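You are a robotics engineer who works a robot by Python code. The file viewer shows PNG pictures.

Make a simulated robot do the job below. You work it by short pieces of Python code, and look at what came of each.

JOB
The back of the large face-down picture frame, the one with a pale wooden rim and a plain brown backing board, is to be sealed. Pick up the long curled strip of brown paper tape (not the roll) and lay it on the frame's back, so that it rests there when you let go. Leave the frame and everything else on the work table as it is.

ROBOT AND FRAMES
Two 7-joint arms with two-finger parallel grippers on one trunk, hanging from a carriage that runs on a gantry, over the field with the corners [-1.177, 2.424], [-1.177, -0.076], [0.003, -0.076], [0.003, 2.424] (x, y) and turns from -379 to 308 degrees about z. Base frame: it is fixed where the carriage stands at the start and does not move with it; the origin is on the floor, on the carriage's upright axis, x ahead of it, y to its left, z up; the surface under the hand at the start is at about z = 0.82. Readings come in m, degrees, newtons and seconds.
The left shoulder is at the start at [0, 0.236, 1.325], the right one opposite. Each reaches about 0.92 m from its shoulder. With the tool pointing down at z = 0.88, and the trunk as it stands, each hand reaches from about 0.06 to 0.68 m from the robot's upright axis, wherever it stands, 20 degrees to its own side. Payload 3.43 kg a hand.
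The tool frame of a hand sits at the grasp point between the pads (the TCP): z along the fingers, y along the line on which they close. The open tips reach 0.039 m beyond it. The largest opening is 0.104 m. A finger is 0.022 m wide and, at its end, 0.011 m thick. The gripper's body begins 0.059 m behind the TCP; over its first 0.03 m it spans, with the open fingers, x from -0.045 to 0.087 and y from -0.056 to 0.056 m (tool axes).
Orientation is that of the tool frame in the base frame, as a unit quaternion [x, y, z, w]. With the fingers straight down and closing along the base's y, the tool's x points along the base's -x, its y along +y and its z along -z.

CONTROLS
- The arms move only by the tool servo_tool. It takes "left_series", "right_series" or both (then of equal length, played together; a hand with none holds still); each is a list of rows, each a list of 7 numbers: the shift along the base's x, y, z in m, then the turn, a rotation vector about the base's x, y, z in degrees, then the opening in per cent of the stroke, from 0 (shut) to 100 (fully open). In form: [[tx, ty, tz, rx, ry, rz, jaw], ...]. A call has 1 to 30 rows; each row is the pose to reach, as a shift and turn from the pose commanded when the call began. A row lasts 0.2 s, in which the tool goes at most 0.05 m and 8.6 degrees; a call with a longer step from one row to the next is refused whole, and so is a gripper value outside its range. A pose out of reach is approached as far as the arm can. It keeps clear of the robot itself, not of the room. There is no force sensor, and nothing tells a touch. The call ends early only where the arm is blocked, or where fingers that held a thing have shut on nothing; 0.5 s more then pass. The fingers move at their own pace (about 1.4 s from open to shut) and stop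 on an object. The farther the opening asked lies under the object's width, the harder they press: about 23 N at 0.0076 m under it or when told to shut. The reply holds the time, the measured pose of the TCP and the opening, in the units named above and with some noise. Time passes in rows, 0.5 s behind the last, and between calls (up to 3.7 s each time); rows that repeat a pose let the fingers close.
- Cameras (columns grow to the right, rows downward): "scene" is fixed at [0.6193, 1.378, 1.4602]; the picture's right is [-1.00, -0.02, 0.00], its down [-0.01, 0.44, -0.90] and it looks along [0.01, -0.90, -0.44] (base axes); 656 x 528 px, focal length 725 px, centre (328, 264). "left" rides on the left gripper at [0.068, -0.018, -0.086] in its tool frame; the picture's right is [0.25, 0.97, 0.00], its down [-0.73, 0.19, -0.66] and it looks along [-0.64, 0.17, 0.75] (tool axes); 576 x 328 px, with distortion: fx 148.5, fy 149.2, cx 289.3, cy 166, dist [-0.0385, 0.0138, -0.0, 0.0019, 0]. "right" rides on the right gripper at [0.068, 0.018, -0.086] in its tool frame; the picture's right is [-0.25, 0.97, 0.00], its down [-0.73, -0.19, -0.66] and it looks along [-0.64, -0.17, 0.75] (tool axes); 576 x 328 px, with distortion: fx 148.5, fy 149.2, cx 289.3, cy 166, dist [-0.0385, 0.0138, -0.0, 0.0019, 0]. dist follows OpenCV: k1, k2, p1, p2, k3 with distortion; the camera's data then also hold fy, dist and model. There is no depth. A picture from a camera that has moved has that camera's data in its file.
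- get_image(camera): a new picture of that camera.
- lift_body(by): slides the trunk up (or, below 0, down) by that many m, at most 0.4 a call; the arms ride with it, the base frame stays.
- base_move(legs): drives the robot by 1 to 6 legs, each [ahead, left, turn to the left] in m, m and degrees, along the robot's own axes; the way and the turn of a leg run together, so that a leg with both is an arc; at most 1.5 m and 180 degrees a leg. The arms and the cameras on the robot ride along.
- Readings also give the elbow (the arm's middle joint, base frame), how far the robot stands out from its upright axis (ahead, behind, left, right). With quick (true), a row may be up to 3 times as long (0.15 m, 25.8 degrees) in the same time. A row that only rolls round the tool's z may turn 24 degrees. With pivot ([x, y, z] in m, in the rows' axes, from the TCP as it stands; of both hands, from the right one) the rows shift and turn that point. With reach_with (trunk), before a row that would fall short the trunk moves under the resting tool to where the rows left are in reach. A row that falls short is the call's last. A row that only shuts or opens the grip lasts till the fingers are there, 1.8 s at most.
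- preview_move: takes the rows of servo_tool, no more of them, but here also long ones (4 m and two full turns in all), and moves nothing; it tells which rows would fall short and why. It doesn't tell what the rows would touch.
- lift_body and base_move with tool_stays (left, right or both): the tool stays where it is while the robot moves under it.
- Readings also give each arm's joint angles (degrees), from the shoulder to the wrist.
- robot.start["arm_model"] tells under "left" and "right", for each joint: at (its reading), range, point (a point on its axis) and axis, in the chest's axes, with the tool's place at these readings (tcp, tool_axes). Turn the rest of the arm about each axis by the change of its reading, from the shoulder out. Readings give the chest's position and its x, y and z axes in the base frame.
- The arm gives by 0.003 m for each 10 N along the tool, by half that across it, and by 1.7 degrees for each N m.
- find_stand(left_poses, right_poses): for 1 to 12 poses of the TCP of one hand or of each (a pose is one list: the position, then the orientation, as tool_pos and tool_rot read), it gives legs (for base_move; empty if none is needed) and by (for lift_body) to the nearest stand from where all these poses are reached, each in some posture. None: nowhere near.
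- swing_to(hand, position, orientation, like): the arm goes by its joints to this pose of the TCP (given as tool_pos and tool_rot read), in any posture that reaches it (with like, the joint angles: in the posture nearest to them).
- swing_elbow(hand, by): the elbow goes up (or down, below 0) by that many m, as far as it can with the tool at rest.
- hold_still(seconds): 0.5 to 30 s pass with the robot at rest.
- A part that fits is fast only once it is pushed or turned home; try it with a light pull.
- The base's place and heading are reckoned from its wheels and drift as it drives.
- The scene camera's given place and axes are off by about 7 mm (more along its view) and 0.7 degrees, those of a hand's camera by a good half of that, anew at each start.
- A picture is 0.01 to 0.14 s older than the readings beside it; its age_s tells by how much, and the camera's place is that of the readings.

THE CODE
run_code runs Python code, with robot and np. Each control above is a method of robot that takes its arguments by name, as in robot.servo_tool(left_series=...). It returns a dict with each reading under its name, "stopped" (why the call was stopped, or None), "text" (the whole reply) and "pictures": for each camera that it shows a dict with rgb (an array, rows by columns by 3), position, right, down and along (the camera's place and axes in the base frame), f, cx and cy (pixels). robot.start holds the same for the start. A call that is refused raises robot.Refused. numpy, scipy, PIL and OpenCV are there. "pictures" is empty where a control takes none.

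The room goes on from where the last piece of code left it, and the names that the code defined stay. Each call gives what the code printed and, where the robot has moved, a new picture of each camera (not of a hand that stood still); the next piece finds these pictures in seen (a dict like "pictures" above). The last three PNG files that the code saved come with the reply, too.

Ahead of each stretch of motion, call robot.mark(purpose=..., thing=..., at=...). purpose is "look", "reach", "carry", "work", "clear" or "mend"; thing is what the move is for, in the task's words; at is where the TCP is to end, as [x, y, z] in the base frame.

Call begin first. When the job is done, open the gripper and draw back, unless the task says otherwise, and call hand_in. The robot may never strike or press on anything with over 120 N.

Request:
begin()

```text
The code runs in /workdir/runs/start0.
t: 0.0
left_tool_pos: [0.3981, 0.3793, 1.0778]
left_tool_rot: [0.0, 1.0, 0.0, 0.002]
left_grip_width: 0.104
left_joint angles: [19.7, -32.5, 95.1, 55.7, 105.8, 163.9, 86.1]
left_elbow: [0.0681, 0.2603, 1.146]
right_tool_pos: [0.4737, -0.0375, 1.1248]
right_tool_rot: [0.0, 1.0, 0.0, 0.0]
right_grip_width: 0.1042
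right_joint angles: [-22.7, 0.6, 87.7, 29.7, 105.8, 163.9, 128.5]
right_elbow: [0.1507, -0.172, 1.1948]
trunk travel left (down, up): [-0.338, 0.302]
robot x, y, heading: [-0.0003, -0.0028, 0.2]
stands out: [0.538, 0.167, 0.445, 0.329]
chest position: [-0.0016, -0.0004, 1.3235]
chest axes: [[1.0, 0.0, 0.0], [0.0, 1.0, 0.0], [0.0, 0.0, 1.0]]
at 0 s; pictures: scene, right, left
```

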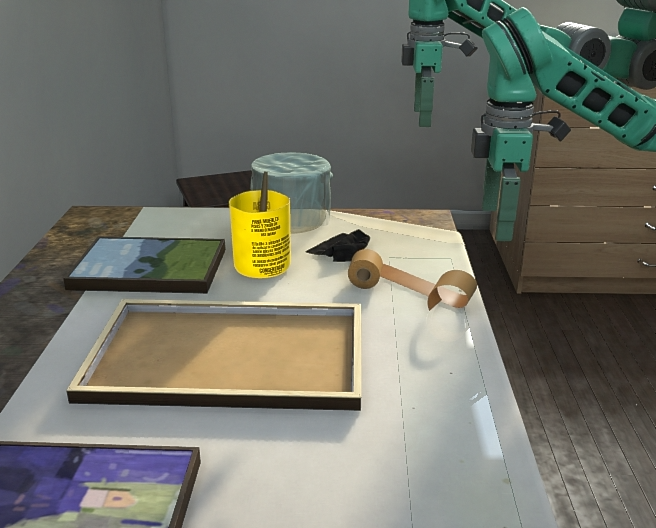

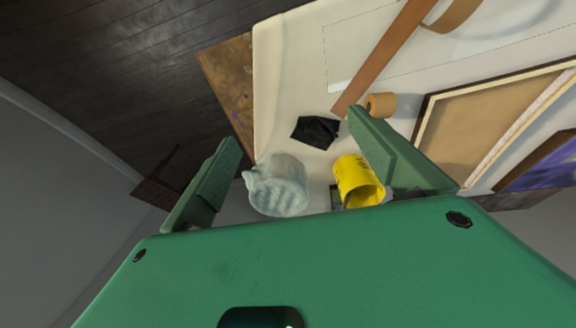

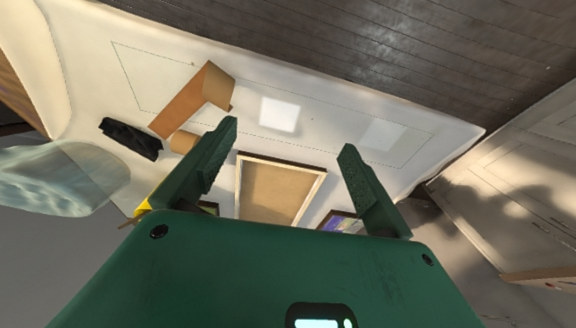

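```python
from PIL import Image
import cv2
print(robot.start.keys())
P=robot.start['pictures']
for k,v in P.items():
    print(k,{a:(b if a!='rgb' else b.shape) for a,b in v.items()})
def crop(p,box,s,name):
    im=Image.fromarray(p['rgb']).crop(box)
    im=im.resize((im.width*s,im.height*s),Image.BICUBIC); im.save(name)
crop(P['scene'],(320,220,500,380),6,'a.png')
crop(P['right'],(300,0,520,140),5,'b.png')
crop(P['left'],(120,40,280,170),6,'c.png')
print(robot.start['arm_model'])
```

```text
dict_keys(['stopped', 'text', 't', 'left_tool_pos', 'left_tool_rot', 'left_grip_width', 'left_joint angles', 'left_elbow', 'right_tool_pos', 'right_tool_rot', 'right_grip_width', 'right_joint angles', 'right_elbow', 'trunk travel left (down, up)', 'robot x, y, heading', 'stands out', 'chest position', 'chest axes', 'pictures', 'arm_model'])
scene {'position': array([0.6193, 1.378 , 1.4602]), 'right': array([-0.9999, -0.0166,  0.    ]), 'down': array([-0.0073,  0.4417, -0.8971]), 'along': array([ 0.0149, -0.897 , -0.4417]), 'f': 725.3, 'cx': 328.0, 'cy': 264.0, 'age_s': 0.103, 'rgb': (528, 656, 3)}
right {'position': array([ 0.4063, -0.0198,  1.2115]), 'right': array([ 0.254 ,  0.9672, -0.001 ]), 'down': array([ 0.7287, -0.1906,  0.6578]), 'along': array([ 0.636 , -0.1679, -0.7532]), 'f': 148.5, 'cx': 289.3, 'cy': 166.0, 'fy': 149.2, 'dist': array([-0.0385,  0.0138, -0.    ,  0.0019,  0.    ]), 'model': 'radial', 'age_s': 0.046, 'rgb': (328, 576, 3)}
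left {'position': array([0.33  , 0.3613, 1.164 ]), 'right': array([-2.527e-01,  9.675e-01,  4.000e-04]), 'down': array([0.7258, 0.1894, 0.6614]), 'along': array([ 0.6399,  0.1675, -0.75  ]), 'f': 148.5, 'cx': 289.3, 'cy': 166.0, 'fy': 149.2, 'dist': array([-0.0385,  0.0138, -0.    ,  0.0019,  0.    ]), 'model': 'radial', 'age_s': 0.03, 'rgb': (328, 576, 3)}
{'left': {'at': [19.68, -32.53, 95.11, 55.72, 105.82, 163.86, 86.14], 'range': [[-107.0, 107.0], [-66.0, 124.0], [-26.0, 95.0], [2.0, 147.0], [-164.0, 164.0], [-164.0, 164.0], [-172.0, 172.0]], 'point': [[0.0, 0.2359, 0.1028], [0.0, 0.2359, 0.0], [-0.0819, 0.2066, -0.1363], [0.0696, 0.2608, -0.1775], [0.1862, 0.3025, -0.1534], [0.3985, 0.3784, -0.0319], [0.3988, 0.3785, -0.1019]], 'axis': [[0.0, 0.0, 1.0], [0.3367, -0.9416, 0.0], [0.3367, -0.9416, 0.0], [0.3367, -0.9416, 0.0], [-0.829, -0.2964, -0.4742], [-0.8661, -0.0589, 0.4963], [-0.0043, -0.0016, 1.0]], 'slides': [False, False, False, False, False, False, False], 'tcp': [0.3994, 0.3787, -0.2464], 'tool_axes': [[-1.0, 0.0001, -0.0043], [0.0001, 1.0, 0.0016], [0.0043, 0.0016, -1.0]]}, 'right': {'at': [-22.67, 0.63, 87.74, 29.68, 105.83, 163.86, 128.5], 'range': [[-107.0, 107.0], [-66.0, 124.0], [-26.0, 95.0], [2.0, 147.0], [-164.0, 164.0], [-164.0, 164.0], [-172.0, 172.0]], 'point': [[0.0, -0.2359, 0.1028], [0.0, -0.2359, 0.0], [0.0016, -0.2352, -0.1617], [0.1518, -0.1725, -0.1288], [0.2662, -0.1247, -0.1052], [0.4747, -0.0376, 0.0152], [0.4748, -0.0376, -0.0548]], 'axis': [[0.0, 0.0, -1.0], [0.3854, -0.9228, 0.0], [0.3854, -0.9228, 0.0], [0.3854, -0.9228, 0.0], [0.8143, 0.3401, 0.4703], [0.6779, 0.539, -0.5], [0.0002, 0.0001, -1.0]], 'slides': [False, False, False, False, False, False, False], 'tcp': [0.4748, -0.0376, -0.1992], 'tool_axes': [[-1.0, 0.0001, -0.0002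], [0.0001, 1.0, 0.0001], [0.0002, 0.0001, -1.0]]}}
at 0 s; pictures: a.png, b.png, c.png
```

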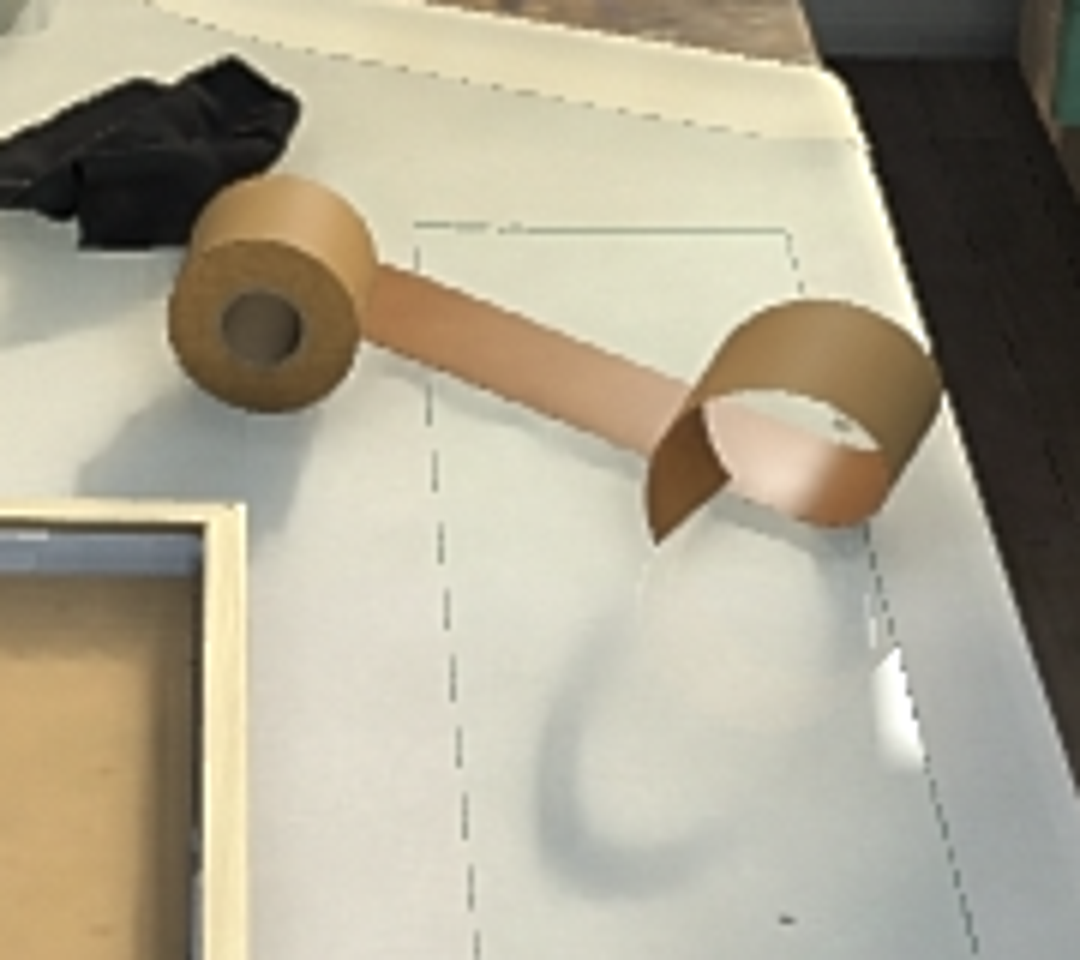

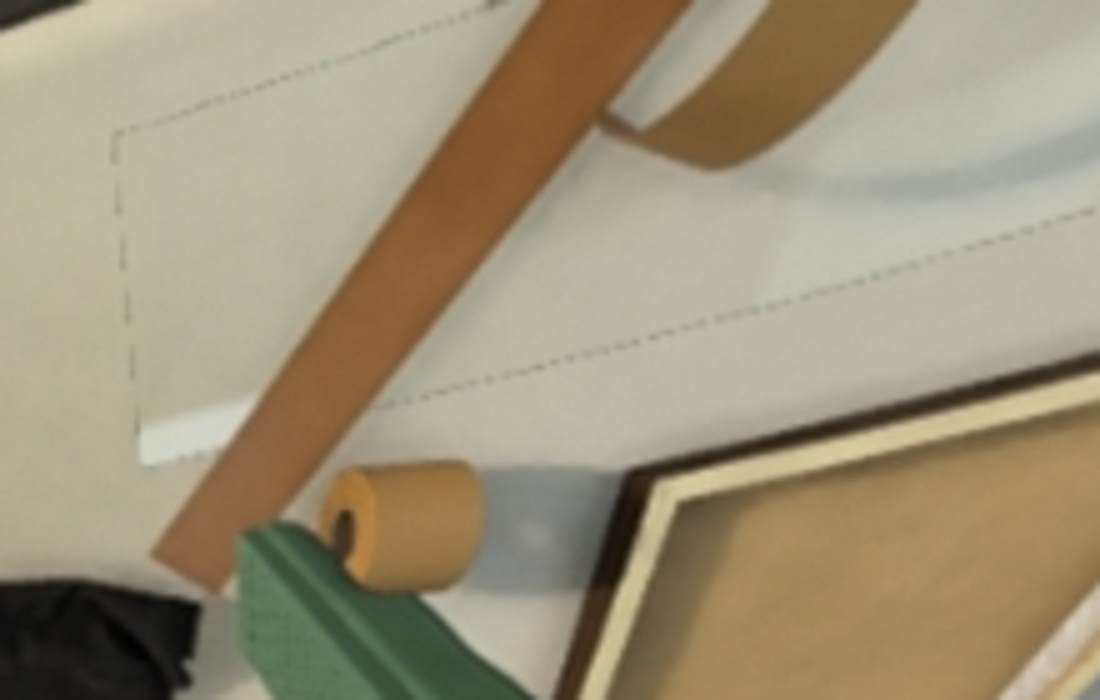

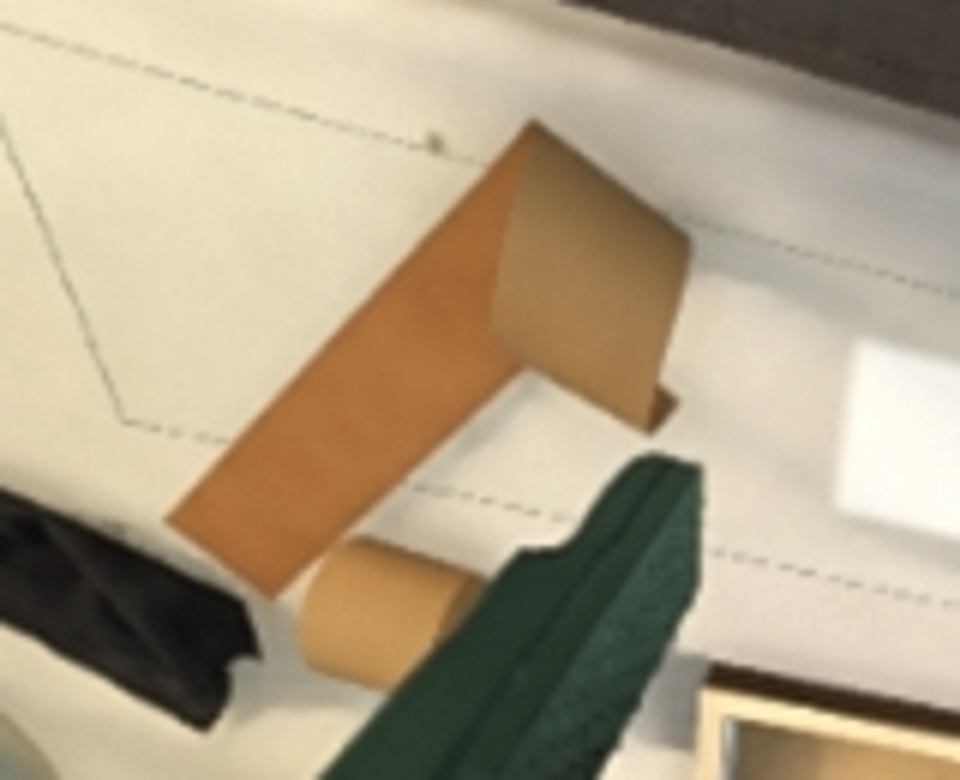

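```python
def ray(p,u,v):
    if 'dist' in p:
        K=np.array([[p['f'],0,p['cx']],[0,p['fy'],p['cy']],[0,0,1]])
        x,y=cv2.undistortPointsIter(np.array([[[u,v]]],float),K,np.array(p['dist'],float),None,None,(3,100,1e-9))[0,0]
    else:
        x,y=(u-p['cx'])/p['f'],(v-p['cy'])/p['f']
    d=x*np.array(p['right'])+y*np.array(p['down'])+np.array(p['along'])
    return np.array(p['position']),d/np.linalg.norm(d)
def onz(p,u,v,z):
    o,d=ray(p,u,v); return o+d*(z-o[2])/d[2]
def proj(p,X):
    X=np.atleast_2d(X)-np.array(p['position'])
    c=np.stack([X@p['right'],X@p['down'],X@p['along']],1)
    if 'dist' in p:
        K=np.array([[p['f'],0,p['cx']],[0,p['fy'],p['cy']],[0,0,1]])
        return cv2.projectPoints(c,np.zeros(3),np.zeros(3),K,np.array(p['dist'],float))[0][:,0]
    return np.stack([p['cx']+p['f']*c[:,0]/c[:,2],p['cy']+p['f']*c[:,1]/c[:,2]],1)
def tri(obs):
    A=np.zeros((3,3));b=np.zeros(3);R=[ray(*o) for o in obs]
    for o,d in R:
        M=np.eye(3)-np.outer(d,d);A+=M;b+=M@o
    X=np.linalg.solve(A,b)
    return X,[np.linalg.norm(np.cross(X-o,d)) for o,d in R]
np.set_printoptions(precision=4,suppress=True)
S,Rr,L=P['scene'],P['right'],P['left']
a=lambda x,y:(S,320+x/6-.5,220+y/6-.5)
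b=lambda x,y:(Rr,300+x/5-.5,y/5-.5)
c=lambda x,y:(L,120+x/6-.5,40+y/6-.5)
print('end corner A',tri([b(150,552),c(165,520)]))
print('end corner B',tri([b(217,596),c(272,600)]))
print('glass c1',tri([a(788,231),b(115,133)]))
print('glass c2',tri([a(416,224),b(141,465),c(125,422)]))
print('frame corner',tri([a(244,504),b(655,482),c(700,685)]))
print('curl tip 1',tri([a(657,545),c(680,402)]))
print('curl tip 2',tri([a(732,478),b(603,110)]))
for n,q in dict(a1=a(657,545),a2=a(732,478),e1=a(375,262),e2=a(690,385),e3=a(362,340),e4=a(648,458),e5=a(830,527)).items(): print(n,onz(*q,0.82))
for n,q in dict(a1=c(533,118),a2=c(165,520),a3=c(272,600),a4=c(527,367)).items(): print(n,onz(*q,0.82))
crop(P['scene'],(50,280,380,430),4,'a.png')
crop(P['right'],(0,0,576,328),3,'b.png')
crop(P['left'],(0,0,576,328),3,'c.png')
```

```text
end corner A (array([0.5812, 0.048 , 0.8161]), [np.float64(0.005359981930114341), np.float64(0.005359981930114551)])
end corner B (array([0.6146, 0.082 , 0.8158]), [np.float64(0.004367879244667675), np.float64(0.004367879244667913)])
glass c1 (array([0.3983, 0.0474, 0.8209]), [np.float64(0.006319192047467274), np.float64(0.0063191920474672415)])
glass c2 (array([0.5282, 0.0507, 0.8246]), [np.float64(0.010128190991319185), np.float64(0.006356962680873526), np.float64(0.011433726285204516)])
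frame corner (array([0.5881, 0.2809, 0.8454]), [np.float64(0.0062849904051035565), np.float64(0.004760970339748292), np.float64(0.006506452356428231)])
curl tip 1 (array([0.4674, 0.2731, 0.8323]), [np.float64(0.00745766368279426), np.float64(0.007457663682794348)])
curl tip 2 (array([0.4394, 0.2259, 0.8242]), [np.float64(0.006243736277711666), np.float64(0.006243736277711543)])
a1 [0.4592 0.2604 0.82  ]
a2 [0.432  0.2193 0.82  ]
e1 [0.5328 0.0723 0.82  ]
e2 [0.4378 0.1589 0.82  ]
e3 [0.5399 0.1294 0.82  ]
e4 [0.4562 0.2071 0.82  ]
e5 [0.4066 0.2488 0.82  ]
a1 [0.3992 0.2182 0.82  ]
a2 [0.5847 0.0508 0.82  ]
a3 [0.6165 0.0848 0.82  ]
a4 [0.4809 0.2093 0.82  ]
at 0 s; pictures: a.png, b.png, c.png
```

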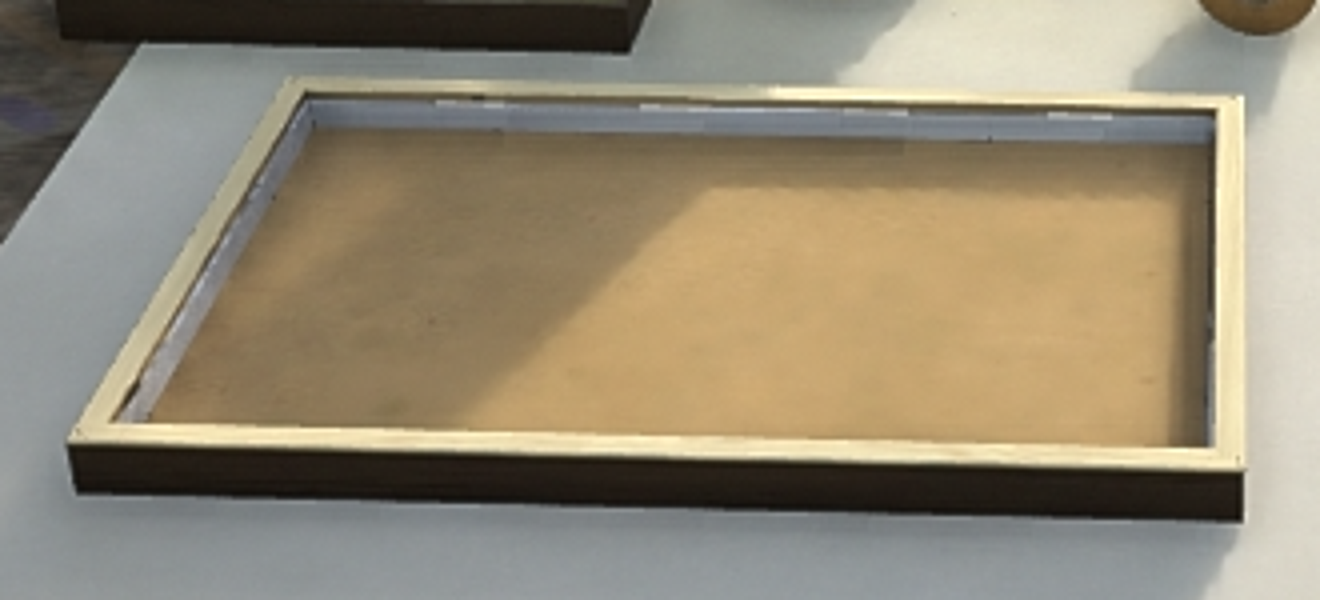

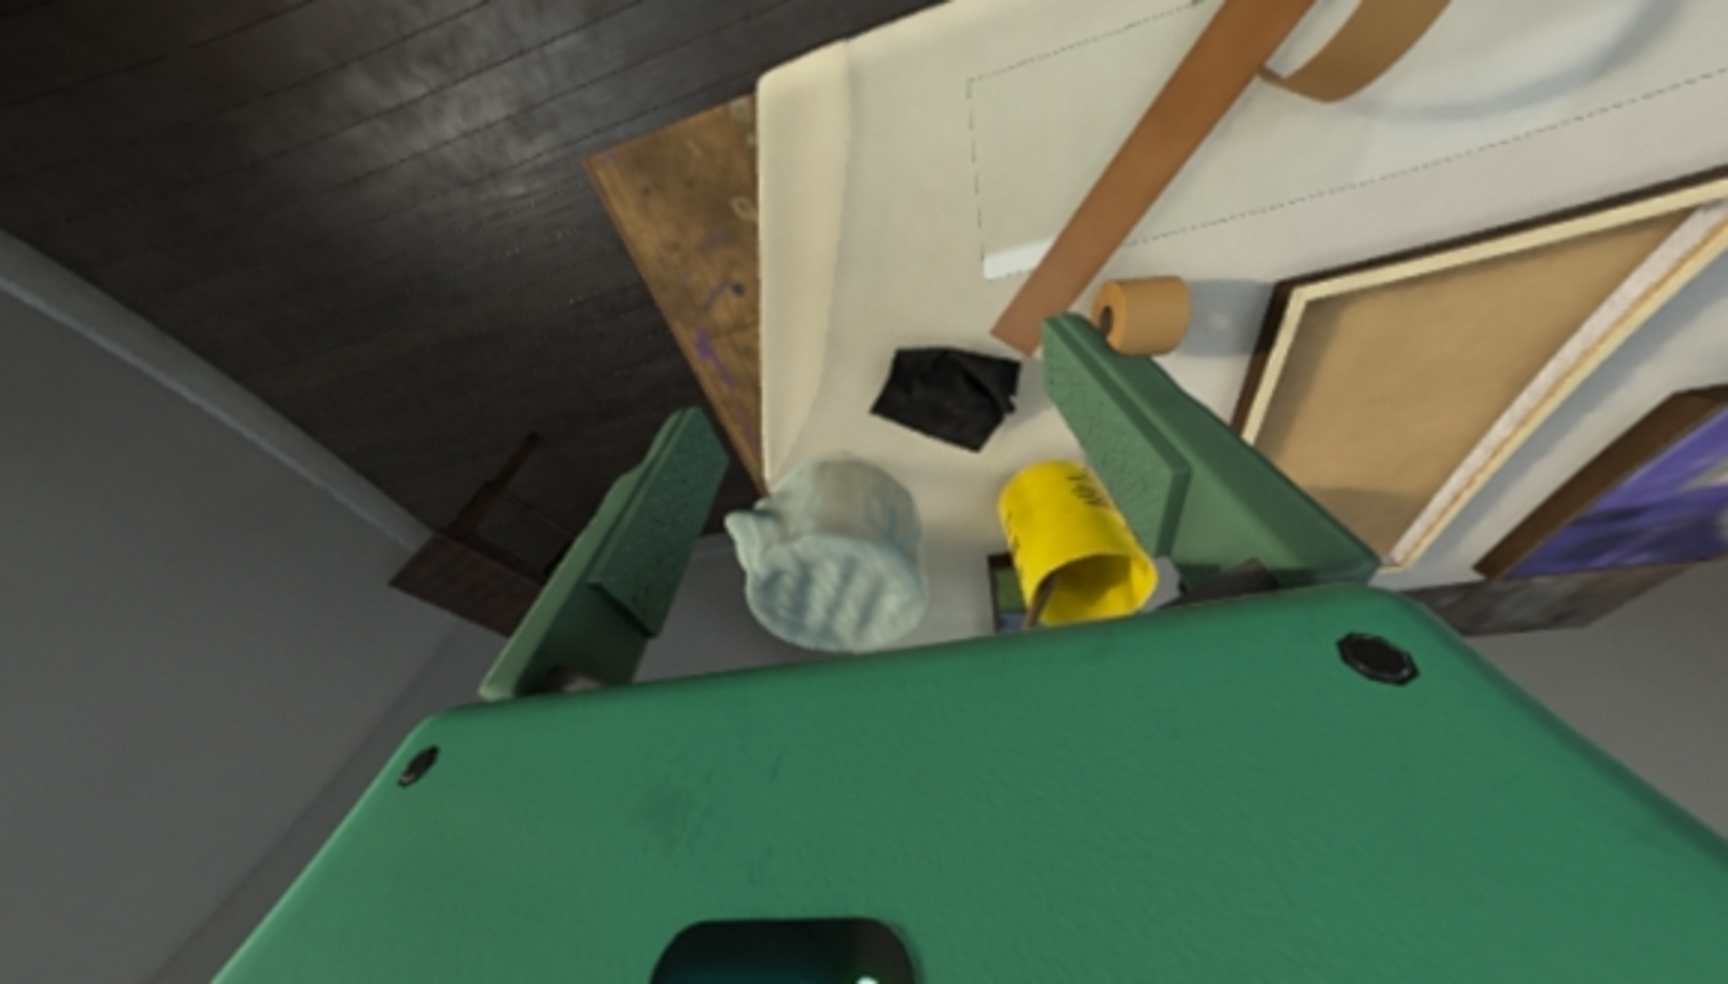

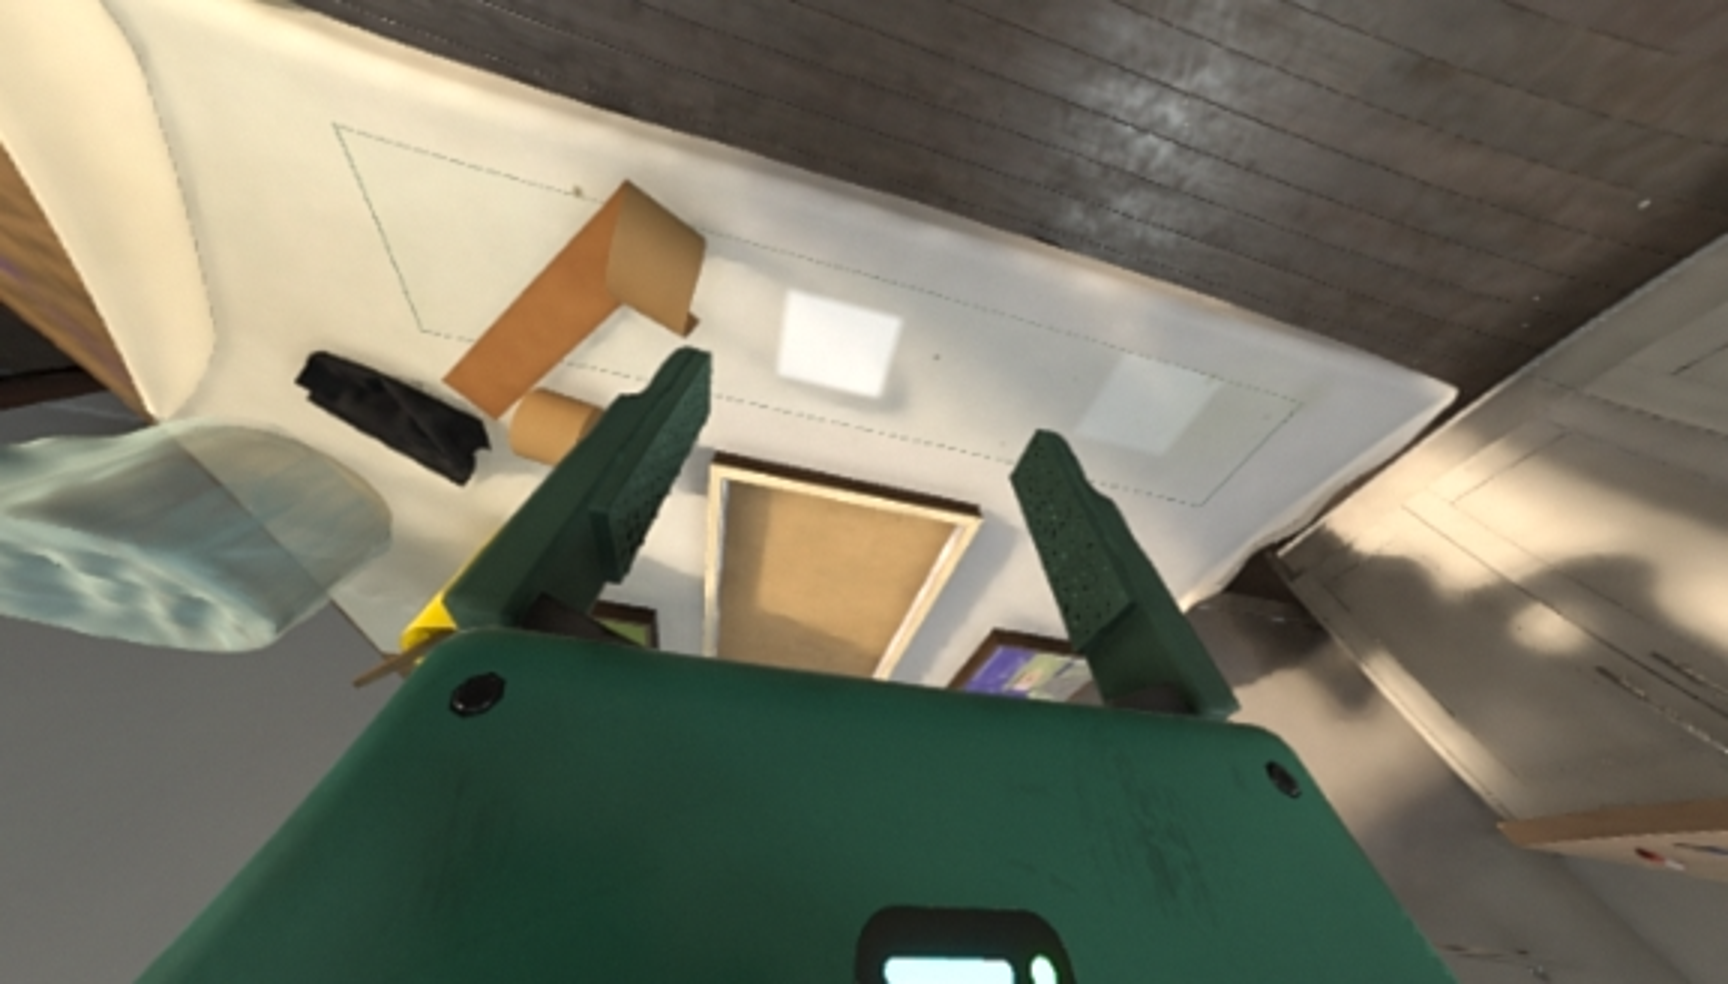

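```python
def avg(cam,n=4):
    ps=[robot.get_image(camera=cam)['pictures'][cam] for i in range(n)]
    p=dict(ps[0]); p['rgb']=np.mean([q['rgb'].astype(float) for q in ps],0).round().astype(np.uint8)
    for k in ['position','right','down','along']: p[k]=np.mean([q[k] for q in ps],0)
    return p
S0,R0,L0=avg('scene',3),avg('right',3),avg('left',3)
for p in (S0,R0,L0): print(p['position'],p['along'],p['right'])
crop(S0,(410,255,490,325),14,'a.png')
crop(R0,(380,0,500,60),10,'b.png')
crop(L0,(180,50,250,125),14,'c.png')
```

```text
[0.6193 1.378  1.4602] [ 0.0149 -0.897  -0.4417] [-0.9999 -0.0166  0.    ]
[ 0.4063 -0.0198  1.2115] [ 0.636  -0.1679 -0.7532] [ 0.254   0.9672 -0.001 ]
[0.33   0.3613 1.164 ] [ 0.6399  0.1675 -0.75  ] [-0.2527  0.9675  0.0004]
at 0 s; pictures: a.png, b.png, c.png
```

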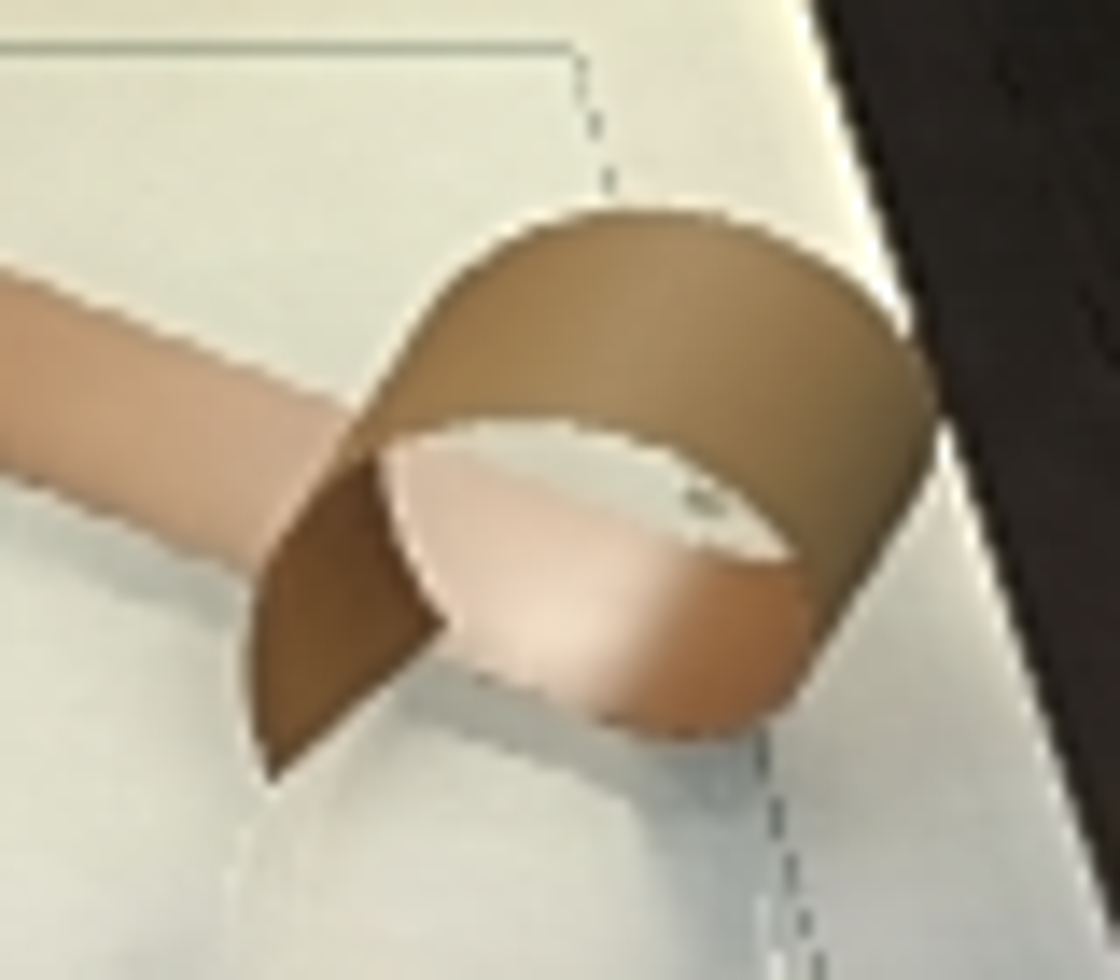

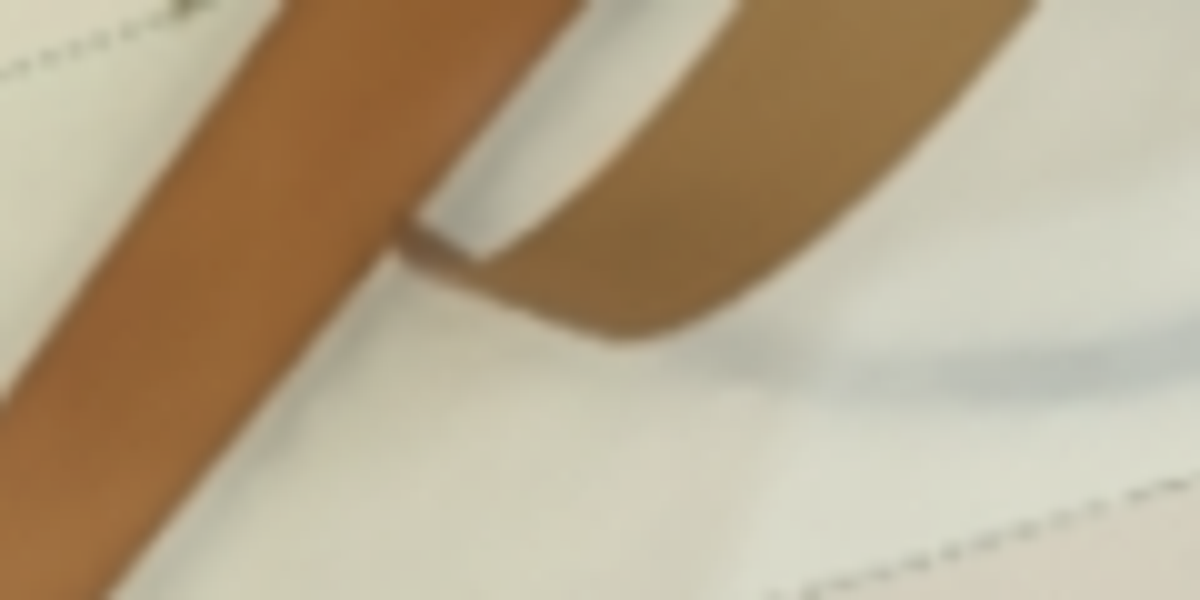

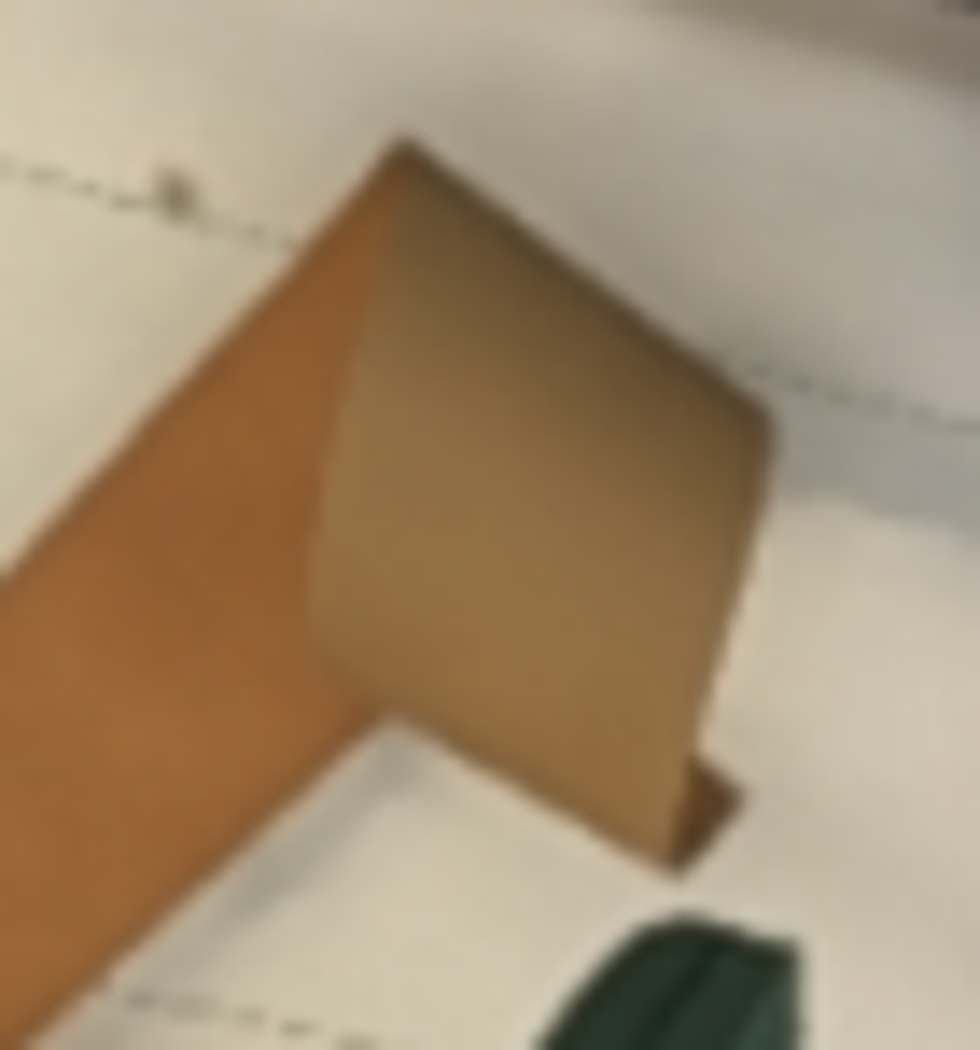

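```python
from scipy.optimize import least_squares
from scipy.spatial.transform import Rotation as Rot
def corr(p,d):
    q=dict(p); M=np.stack([p['right'],p['down'],p['along']],1)
    M2=M@Rot.from_rotvec(d[3:6]).as_matrix()
    q['position']=np.array(p['position'])+M@d[:3]; q['right'],q['down'],q['along']=M2.T
    return q
views={'S':(S0,0),'R':(R0,1),'L':(L0,2)}
pts={
'g1':{'S':(410+578/14,255+47/14),'R':(300+115/5,133/5),'L':(334/3,124/3)},
'g2':{'S':(320+416/6,220+224/6),'R':(300+141/5,465/5),'L':(120+125/6,40+422/6)},
'sp':{'S':(410+702/14,255+497/14),'R':(398.7,0.6),'L':(180+175/14,50+195/14)},
'sp2':{'S':(320+787/6,220+919/6),'L':(936/3,357/3)},
'f1':{'S':(320+244/6,220+504/6),'R':(300+655/5,482/5),'L':(120+700/6,40+685/6)},
'f2':{'S':(50+1245/4,280+468/4),'L':(982/3,517/3)},
'eA':{'R':(330,552/5),'L':(120+165/6,40+520/6)},
'eB':{'R':(300+217/5,596/5),'L':(120+272/6,40+600/6)},
'tc':{'S':(452.5,210.5),'R':(583/3,160/3)},
'tip':{'S':(410+272/14,255+783/14),'L':(180+745/14,50+795/14)},
}
def ba(views,pts,same=(('g1','g2'),('sp','sp2'),('f1','f2'))):
    names=list(pts)
    X0=[tri([(views[k][0],*uv) for k,uv in pts[n].items()])[0] for n in names]
    def res(x):
        D=x[:18].reshape(3,6);X=dict(zip(names,x[18:].reshape(-1,3)))
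        C={k:corr(p,D[i]) for k,(p,i) in views.items()}
        r=[]
        for n in names:
            for k,uv in pts[n].items(): r+=list((proj(C[k],X[n])[0]-uv)/0.6)
        r+=list(D[0]/[.005,.005,.009,.008,.008,.008])
        for i in (1,2): r+=list(D[i]/[.003,.003,.004,.005,.005,.005])
        for m,n in same: r.append((X[m][2]-X[n][2])/.001)
        r.append((X['sp'][2]-0.82)/.005)
        return np.array(r)
    s=least_squares(res,np.r_[np.zeros(18),np.ravel(X0)],loss='soft_l1',x_scale=0.01)
    D=s.x[:18].reshape(3,6);X=dict(zip(names,s.x[18:].reshape(-1,3)))
    C={k:corr(p,D[i]) for k,(p,i) in views.items()}
    for n in names: print(n,X[n],{k:np.round(proj(C[k],X[n])[0]-uv,1) for k,uv in pts[n].items()})
    print(D,s.cost)
    return D,X,C
D,X,C=ba(views,pts)
zf=X['f1'][2]
for n,(u,v) in dict(o_nr=(1243,96),o_nl=(1245,468),o_fl=(67,441),o_fr=(288,76),i_nr=(1215,110),i_nl=(1215,447),i_fl=(110,421),i_fr=(305,92)).items(): print(n,onz(C['S'],50+u/4,280+v/4,zf))
print('bottom',onz(C['S'],50+1243/4,280+522/4,0.82),onz(C['S'],50+76/4,280+493/4,0.82))
for z in (0.82,0.825,0.83): print('board far edge',z,onz(C['S'],50+1205/4,280+145/4,z),onz(C['S'],50+316/4,280+127/4,z))
```

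```text
g1 [0.4111 0.0486 0.8201] {'S': array([0.5, 0. ]), 'R': array([0.1, 0.6]), 'L': array([ 0.1, -0.2])}
g2 [0.5371 0.0476 0.82  ] {'S': array([0., 0.]), 'R': array([0.3, 0.5]), 'L': array([-0.1, -0.4])}
sp [0.4114 0.1835 0.8189] {'S': array([0.1, 0. ]), 'R': array([-0.1, -0.2]), 'L': array([-0.1,  0.4])}
sp2 [0.4603 0.4514 0.819 ] {'S': array([-0.1, -0. ]), 'L': array([ 0.1, -0.2])}
f1 [0.5974 0.2807 0.8417] {'S': array([ 0.1, -0.1]), 'R': array([-0.1, -0.1]), 'L': array([0.1, 0.3])}
f2 [0.5987 0.5473 0.8419] {'S': array([0.1, 0.1]), 'L': array([-0.2,  0.1])}
eA [0.581  0.0475 0.82  ] {'R': array([0.1, 0.1]), 'L': array([-0. , -0.1])}
eB [0.6144 0.0812 0.8197] {'R': array([-0.1, -0.1]), 'L': array([0. , 0.2])}
tc [ 0.3787 -0.2251  0.8143] {'S': array([-1.1, -0. ]), 'R': array([-0.1, -0.5])}
tip [0.4762 0.2644 0.8208] {'S': array([-0.1, -0.1]), 'L': array([ 0.1, -0.1])}
[[ 0.0011  0.0009 -0.0002 -0.0004 -0.0145 -0.0069]
 [ 0.0015  0.0024  0.0018 -0.0027 -0.0011  0.0035]
 [-0.0005 -0.0017 -0.0034  0.0017 -0.0038  0.0039]] 6.963917353650955
o_nr [0.5974 0.2808 0.8417]
o_nl [0.5988 0.5466 0.8417]
o_fl [1.0178 0.5443 0.8417]
o_fr [1.0161 0.2765 0.8417]
i_nr [0.6096 0.2935 0.8417]
i_nl [0.6094 0.5347 0.8417]
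i_fl [1.0066 0.532  0.8417]
i_fr [1.0046 0.2904 0.8417]
bottom [0.5991 0.5489 0.82  ] [1.0175 0.5458 0.82  ]
board far edge 0.82 [0.6136 0.2862 0.82  ] [1.0045 0.2831 0.82  ]
board far edge 0.825 [0.6136 0.2947 0.825 ] [1.0015 0.2917 0.825 ]
board far edge 0.83 [0.6136 0.3032 0.83  ] [0.9984 0.3003 0.83  ]
at 0 s; pictures: none, as the robot has not moved
```

```python
def strip(m,n=120):
    ex,ey,yaw,Lf,rx,rz,k,s1,s2,s3,tm,w,z0,dyaw=m
    u=np.array([np.cos(yaw),np.sin(yaw),0]); nn=np.array([u[1],-u[0],0]); Z=np.array([0,0,1.])
    n2=np.array([np.sin(yaw+dyaw),-np.cos(yaw+dyaw),0])
    E=np.array([ex,ey,z0])
    fl=E+np.linspace(0,Lf,n)[:-1,None]*u
    t=np.linspace(0,1,n*2);th=t*tm; g=1+k*t
    lp=E+Lf*u+(rx*g*np.sin(th))[:,None]*u+(rz*(1-g*np.cos(th)))[:,None]*Z+(s1*t+s2*t**2+s3*t**3)[:,None]*nn
    cl=np.vstack([fl,lp])
    return cl-w/2*n2,cl+w/2*n2
def cv(l,x0,y0,s): return np.array(l)/s+[x0,y0]
obs=[(C['S'],0,cv([(0,265),(350,410),(450,450),(680,540),(795,562),(940,415),(900,335),(820,265),(730,220),(650,208),(560,222),(480,262),(420,335),(380,460),(400,550),(447,625)],410,255,14)),
(C['S'],1,cv([(0,470),(250,578),(440,660),(600,720),(690,742),(770,720),(815,640),(795,562),(720,485),(640,440),(540,420),(450,428),(380,455),(300,510),(255,590),(248,670),(272,783)],410,255,14)),
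(C['L'],0,cv([(0,575),(200,350),(400,135),(370,270),(330,450),(308,580),(320,660)],180,50,14)),
(C['L'],1,cv([(30,1050),(200,885),(390,720),(772,420),(740,580),(700,740),(675,880),(745,795)],180,50,14)),
(C['R'],0,cv([(0,400),(285,0),(740,0),(640,130),(560,210),(485,260)],380,0,10)),
(C['R'],1,cv([(105,600),(395,245),(590,0),(1040,0),(900,165),(780,270),(630,342)],380,0,10))]
def pd(q,poly):
    a=poly[:-1];d=poly[1:]-a
    t=np.clip(((q[:,None]-a)*d).sum(2)/((d*d).sum(1)+1e-12),0,1)
    return np.linalg.norm(q[:,None]-a-t[...,None]*d,axis=2).min(1)
def rs(m):
    ed=strip(m);r=[]
    for p,i,q in obs: r+=list(pd(q,proj(p,ed[i]))/0.5)
    r+=list((ed[0][0]-X['eA'])/.001)+list((ed[1][0]-X['eB'])/.001)+list((ed[1][-1]-X['tip'])/.003)
    r+=[m[6]/.2,m[8]/.05,m[9]/.05]
    return np.array(r)
m0=[.598,.064,np.radians(135),.23,.04,.035,0,.05,0,0,5.6,.048,.82,0]
s=least_squares(rs,m0,x_scale=[.01,.01,.1,.01,.01,.01,.1,.01,.01,.01,.1,.01,.01,.1],loss='soft_l1'); M0=s.x
print(M0,s.cost,np.degrees(M0[[2,10,13]]))
A,B=strip(M0)
for i in range(119,len(A),15): print(i,A[i],B[i])
def over(p,box,s,name,curves):
    im=np.array(Image.fromarray(p['rgb']).crop(box).resize(((box[2]-box[0])*s,(box[3]-box[1])*s),Image.BICUBIC))
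    for cu,col in zip(curves,[(255,0,0),(0,0,255),(0,200,0),(255,0,255)]):
        cv2.polylines(im,[((proj(p,cu)-box[:2])*s).round().astype(np.int32)],False,col,1,cv2.LINE_AA)
    Image.fromarray(im).save(name)
over(C['S'],(370,245,490,325),9,'a.png',[A,B])
over(C['R'],(320,0,500,130),6,'b.png',[A,B])
over(C['L'],(140,50,250,145),9,'c.png',[A,B])
```

```text
[ 0.5984  0.065   2.4034  0.2456  0.0244  0.0278  0.355  -0.0342  0.238
 -0.1622  5.5304  0.0493  0.8207  0.2753] 86.20995907799039 [137.7036 316.8685  15.7756]
119 [0.4058 0.2082 0.8207] [0.4278 0.2523 0.8207]
134 [0.3986 0.213  0.8218] [0.4207 0.2571 0.8218]
149 [0.3931 0.2186 0.8262] [0.4151 0.2627 0.8262]
164 [0.3898 0.224  0.8336] [0.4118 0.2681 0.8336]
179 [0.389  0.2286 0.8431] [0.411  0.2728 0.8431]
194 [0.3911 0.2319 0.8536] [0.4132 0.276  0.8536]
209 [0.3961 0.2335 0.864 ] [0.4181 0.2776 0.864 ]
224 [0.4037 0.2333 0.8729] [0.4257 0.2774 0.8729]
239 [0.4132 0.2316 0.8792] [0.4352 0.2757 0.8792]
254 [0.4238 0.2288 0.882 ] [0.4458 0.2729 0.882 ]
269 [0.4345 0.2255 0.8808] [0.4566 0.2696 0.8808]
284 [0.4443 0.2224 0.8756] [0.4663 0.2665 0.8756]
299 [0.4521 0.22   0.8669] [0.4742 0.2641 0.8669]
314 [0.4571 0.2188 0.8557] [0.4791 0.2629 0.8557]
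329 [0.4585 0.2192 0.8432] [0.4805 0.2633 0.8432]
344 [0.4561 0.221  0.831 ] [0.4781 0.2651 0.831 ]
at 0 s; pictures: a.png, b.png, c.png
```

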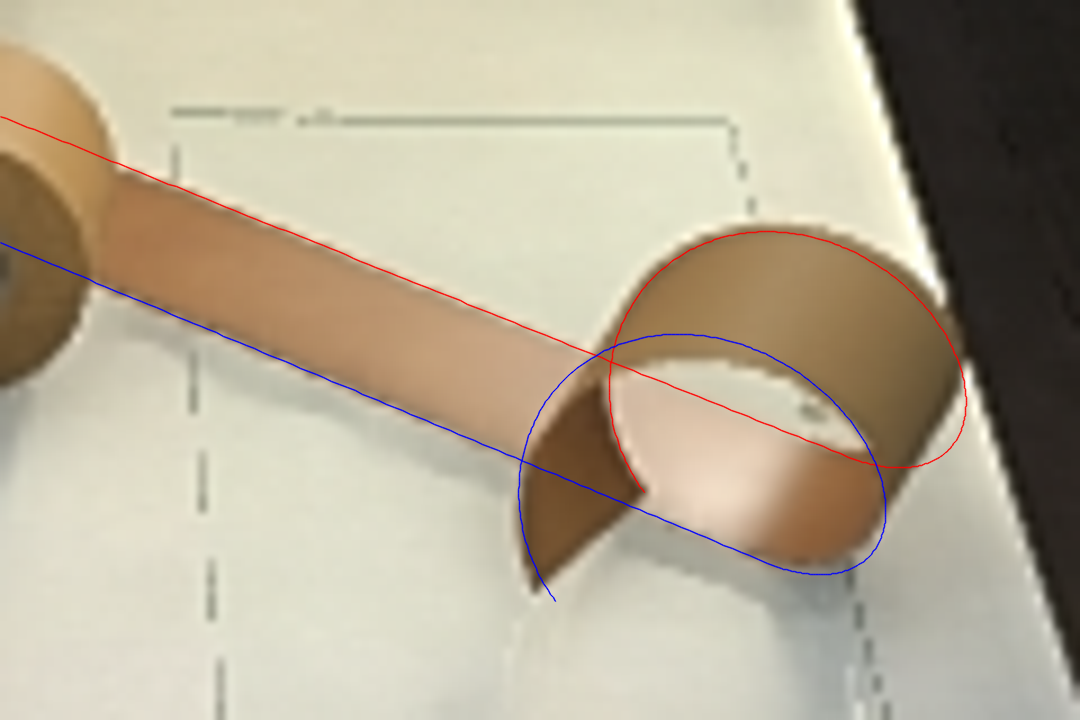

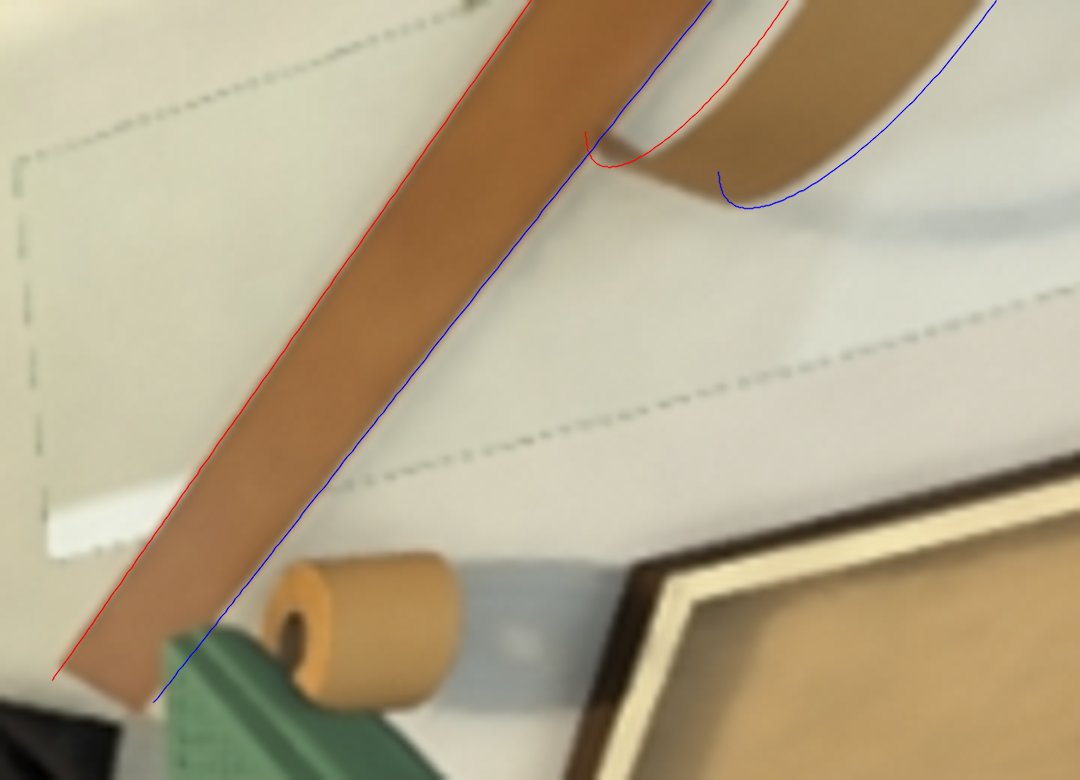

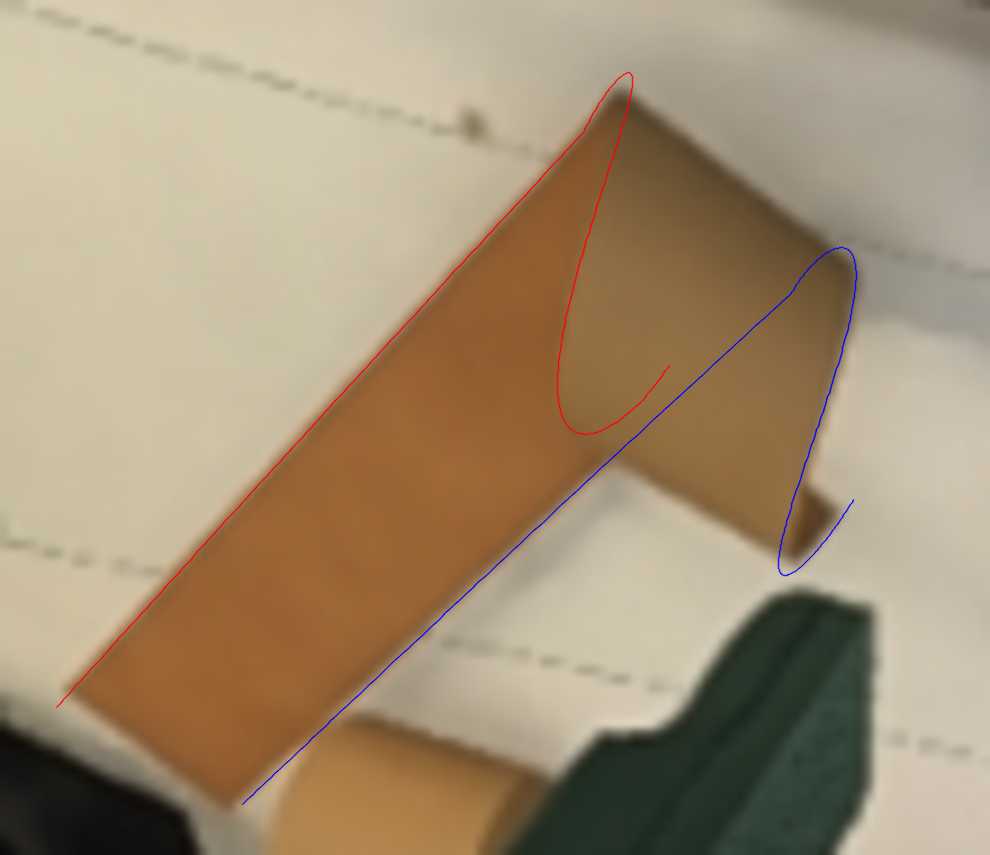

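```python
def strip(m,n=120):
    ex,ey,yaw,Lf,rx,rz,k,s1,s2,s3,tm,w,z0,dy1,dy2,ro1,ro2,dz,ro0=m
    u=np.array([np.cos(yaw),np.sin(yaw),0]); nn=np.array([u[1],-u[0],0]); Z=np.array([0,0,1.])
    E=np.array([ex,ey,z0])
    f=np.linspace(0,1,n)[:-1]
    fl=E+f[:,None]*(Lf*u+dz*Z)
    t=np.linspace(0,1,n*2);th=t*tm; g=1+k*t
    lp=E+Lf*u+dz*Z+(rx*g*np.sin(th))[:,None]*u+(rz*(1-g*np.cos(th)))[:,None]*Z+(s1*t+s2*t**2+s3*t**3)[:,None]*nn
    cl=np.vstack([fl,lp])
    dy=np.r_[f*dy1,dy1+t*dy2]; ro=np.r_[ro0+f*(ro1-ro0),ro1+t*ro2]
    n2=np.stack([np.sin(yaw+dy)*np.cos(ro),-np.cos(yaw+dy)*np.cos(ro),np.sin(ro)],1)
    return cl-w/2*n2,cl+w/2*n2
def rs(m):
    ed=strip(m);r=[]
    for p,i,q in obs: r+=list(pd(q,proj(p,ed[i]))/0.5)
    r+=list((ed[0][0]-X['eA'])/.0015)+list((ed[1][0]-X['eB'])/.0015)+list((ed[1][-1]-X['tip'])/.002)
    r+=list((proj(C['S'],ed[0][-1])[0]-cv([447,625],410,255,14))/.5)
    r+=[m[6]/.2,m[8]/.05,m[9]/.05,m[13]/.3,m[14]/.2,m[15]/.3,m[16]/.2,m[17]/.01]
    return np.array(r)
m0=[.598,.064,np.radians(137),.23,.035,.033,0,.05,0,0,5.6,.048,.82,0,0,0,0,0,0]
s=least_squares(rs,m0,x_scale=[.01,.01,.1,.01,.01,.01,.1,.01,.01,.01,.1,.01,.01,.1,.1,.1,.1,.01,.1],loss='soft_l1'); M0=s.x
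print(M0,s.cost,np.degrees(M0[[2,10,13,14,15,16,18]]))
A,B=strip(M0)
for i in range(119,len(A),12):
    tg=(A[i+1]+B[i+1]-A[i-1]-B[i-1]);print(i,A[i],B[i],round(np.degrees(np.arctan2(tg[1],tg[0])),1))
over(C['S'],(370,245,490,325),9,'a.png',[A,B])
over(C['R'],(320,0,500,130),6,'b.png',[A,B])
over(C['L'],(140,50,250,145),9,'c.png',[A,B])
```

```text
[ 0.5977  0.0644  2.3983  0.2473  0.0227  0.0263  0.495  -0.0452  0.2671
 -0.1795  5.5736  0.0487  0.8195  0.2195  0.0788  0.0039 -0.2312  0.0018
  0.0052] 33.39295156344125 [137.415  319.3411  12.576    4.5173   0.2207 -13.2481   0.2972]
119 [0.4035 0.2107 0.8212] [0.4278 0.2528 0.8214] 141.5
131 [0.3978 0.2138 0.8219] [0.4219 0.256  0.8215] 146.2
143 [0.393  0.2176 0.8247] [0.417  0.26   0.8237] 135.9
155 [0.3895 0.2218 0.8295] [0.4133 0.2642 0.828 ] 124.3
167 [0.3875 0.2259 0.836 ] [0.4111 0.2684 0.834 ] 107.7
179 [0.3872 0.2294 0.8439] [0.4107 0.272  0.8413] 80.1
191 [0.3888 0.2322 0.8525] [0.4121 0.2748 0.8493] 43.5
203 [0.3923 0.234  0.8612] [0.4154 0.2766 0.8574] 16.4
215 [0.3975 0.2346 0.8693] [0.4204 0.2774 0.865 ] 1.6
227 [0.4043 0.2343 0.8762] [0.427  0.277  0.8713] -6.6
239 [0.4122 0.2329 0.8813] [0.4348 0.2758 0.8758] -11.5
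251 [0.421  0.2309 0.8841] [0.4433 0.2738 0.8781] -14.4
263 [0.4299 0.2285 0.8843] [0.452  0.2714 0.8777] -16.0
275 [0.4385 0.226  0.8818] [0.4604 0.2689 0.8747] -16.6
287 [0.4462 0.2237 0.8768] [0.4679 0.2666 0.8691] -16.2
299 [0.4525 0.222  0.8695] [0.474  0.2649 0.8613] -14.1
311 [0.4568 0.2211 0.8606] [0.4781 0.264  0.8518] -7.5
323 [0.4589 0.2212 0.8506] [0.48   0.2641 0.8413] 37.8
335 [0.4585 0.2223 0.8404] [0.4793 0.2652 0.8305] 140.0
347 [0.4555 0.2243 0.8308] [0.4761 0.2671 0.8204] 152.3
at 0 s; pictures: a.png, b.png, c.png
```

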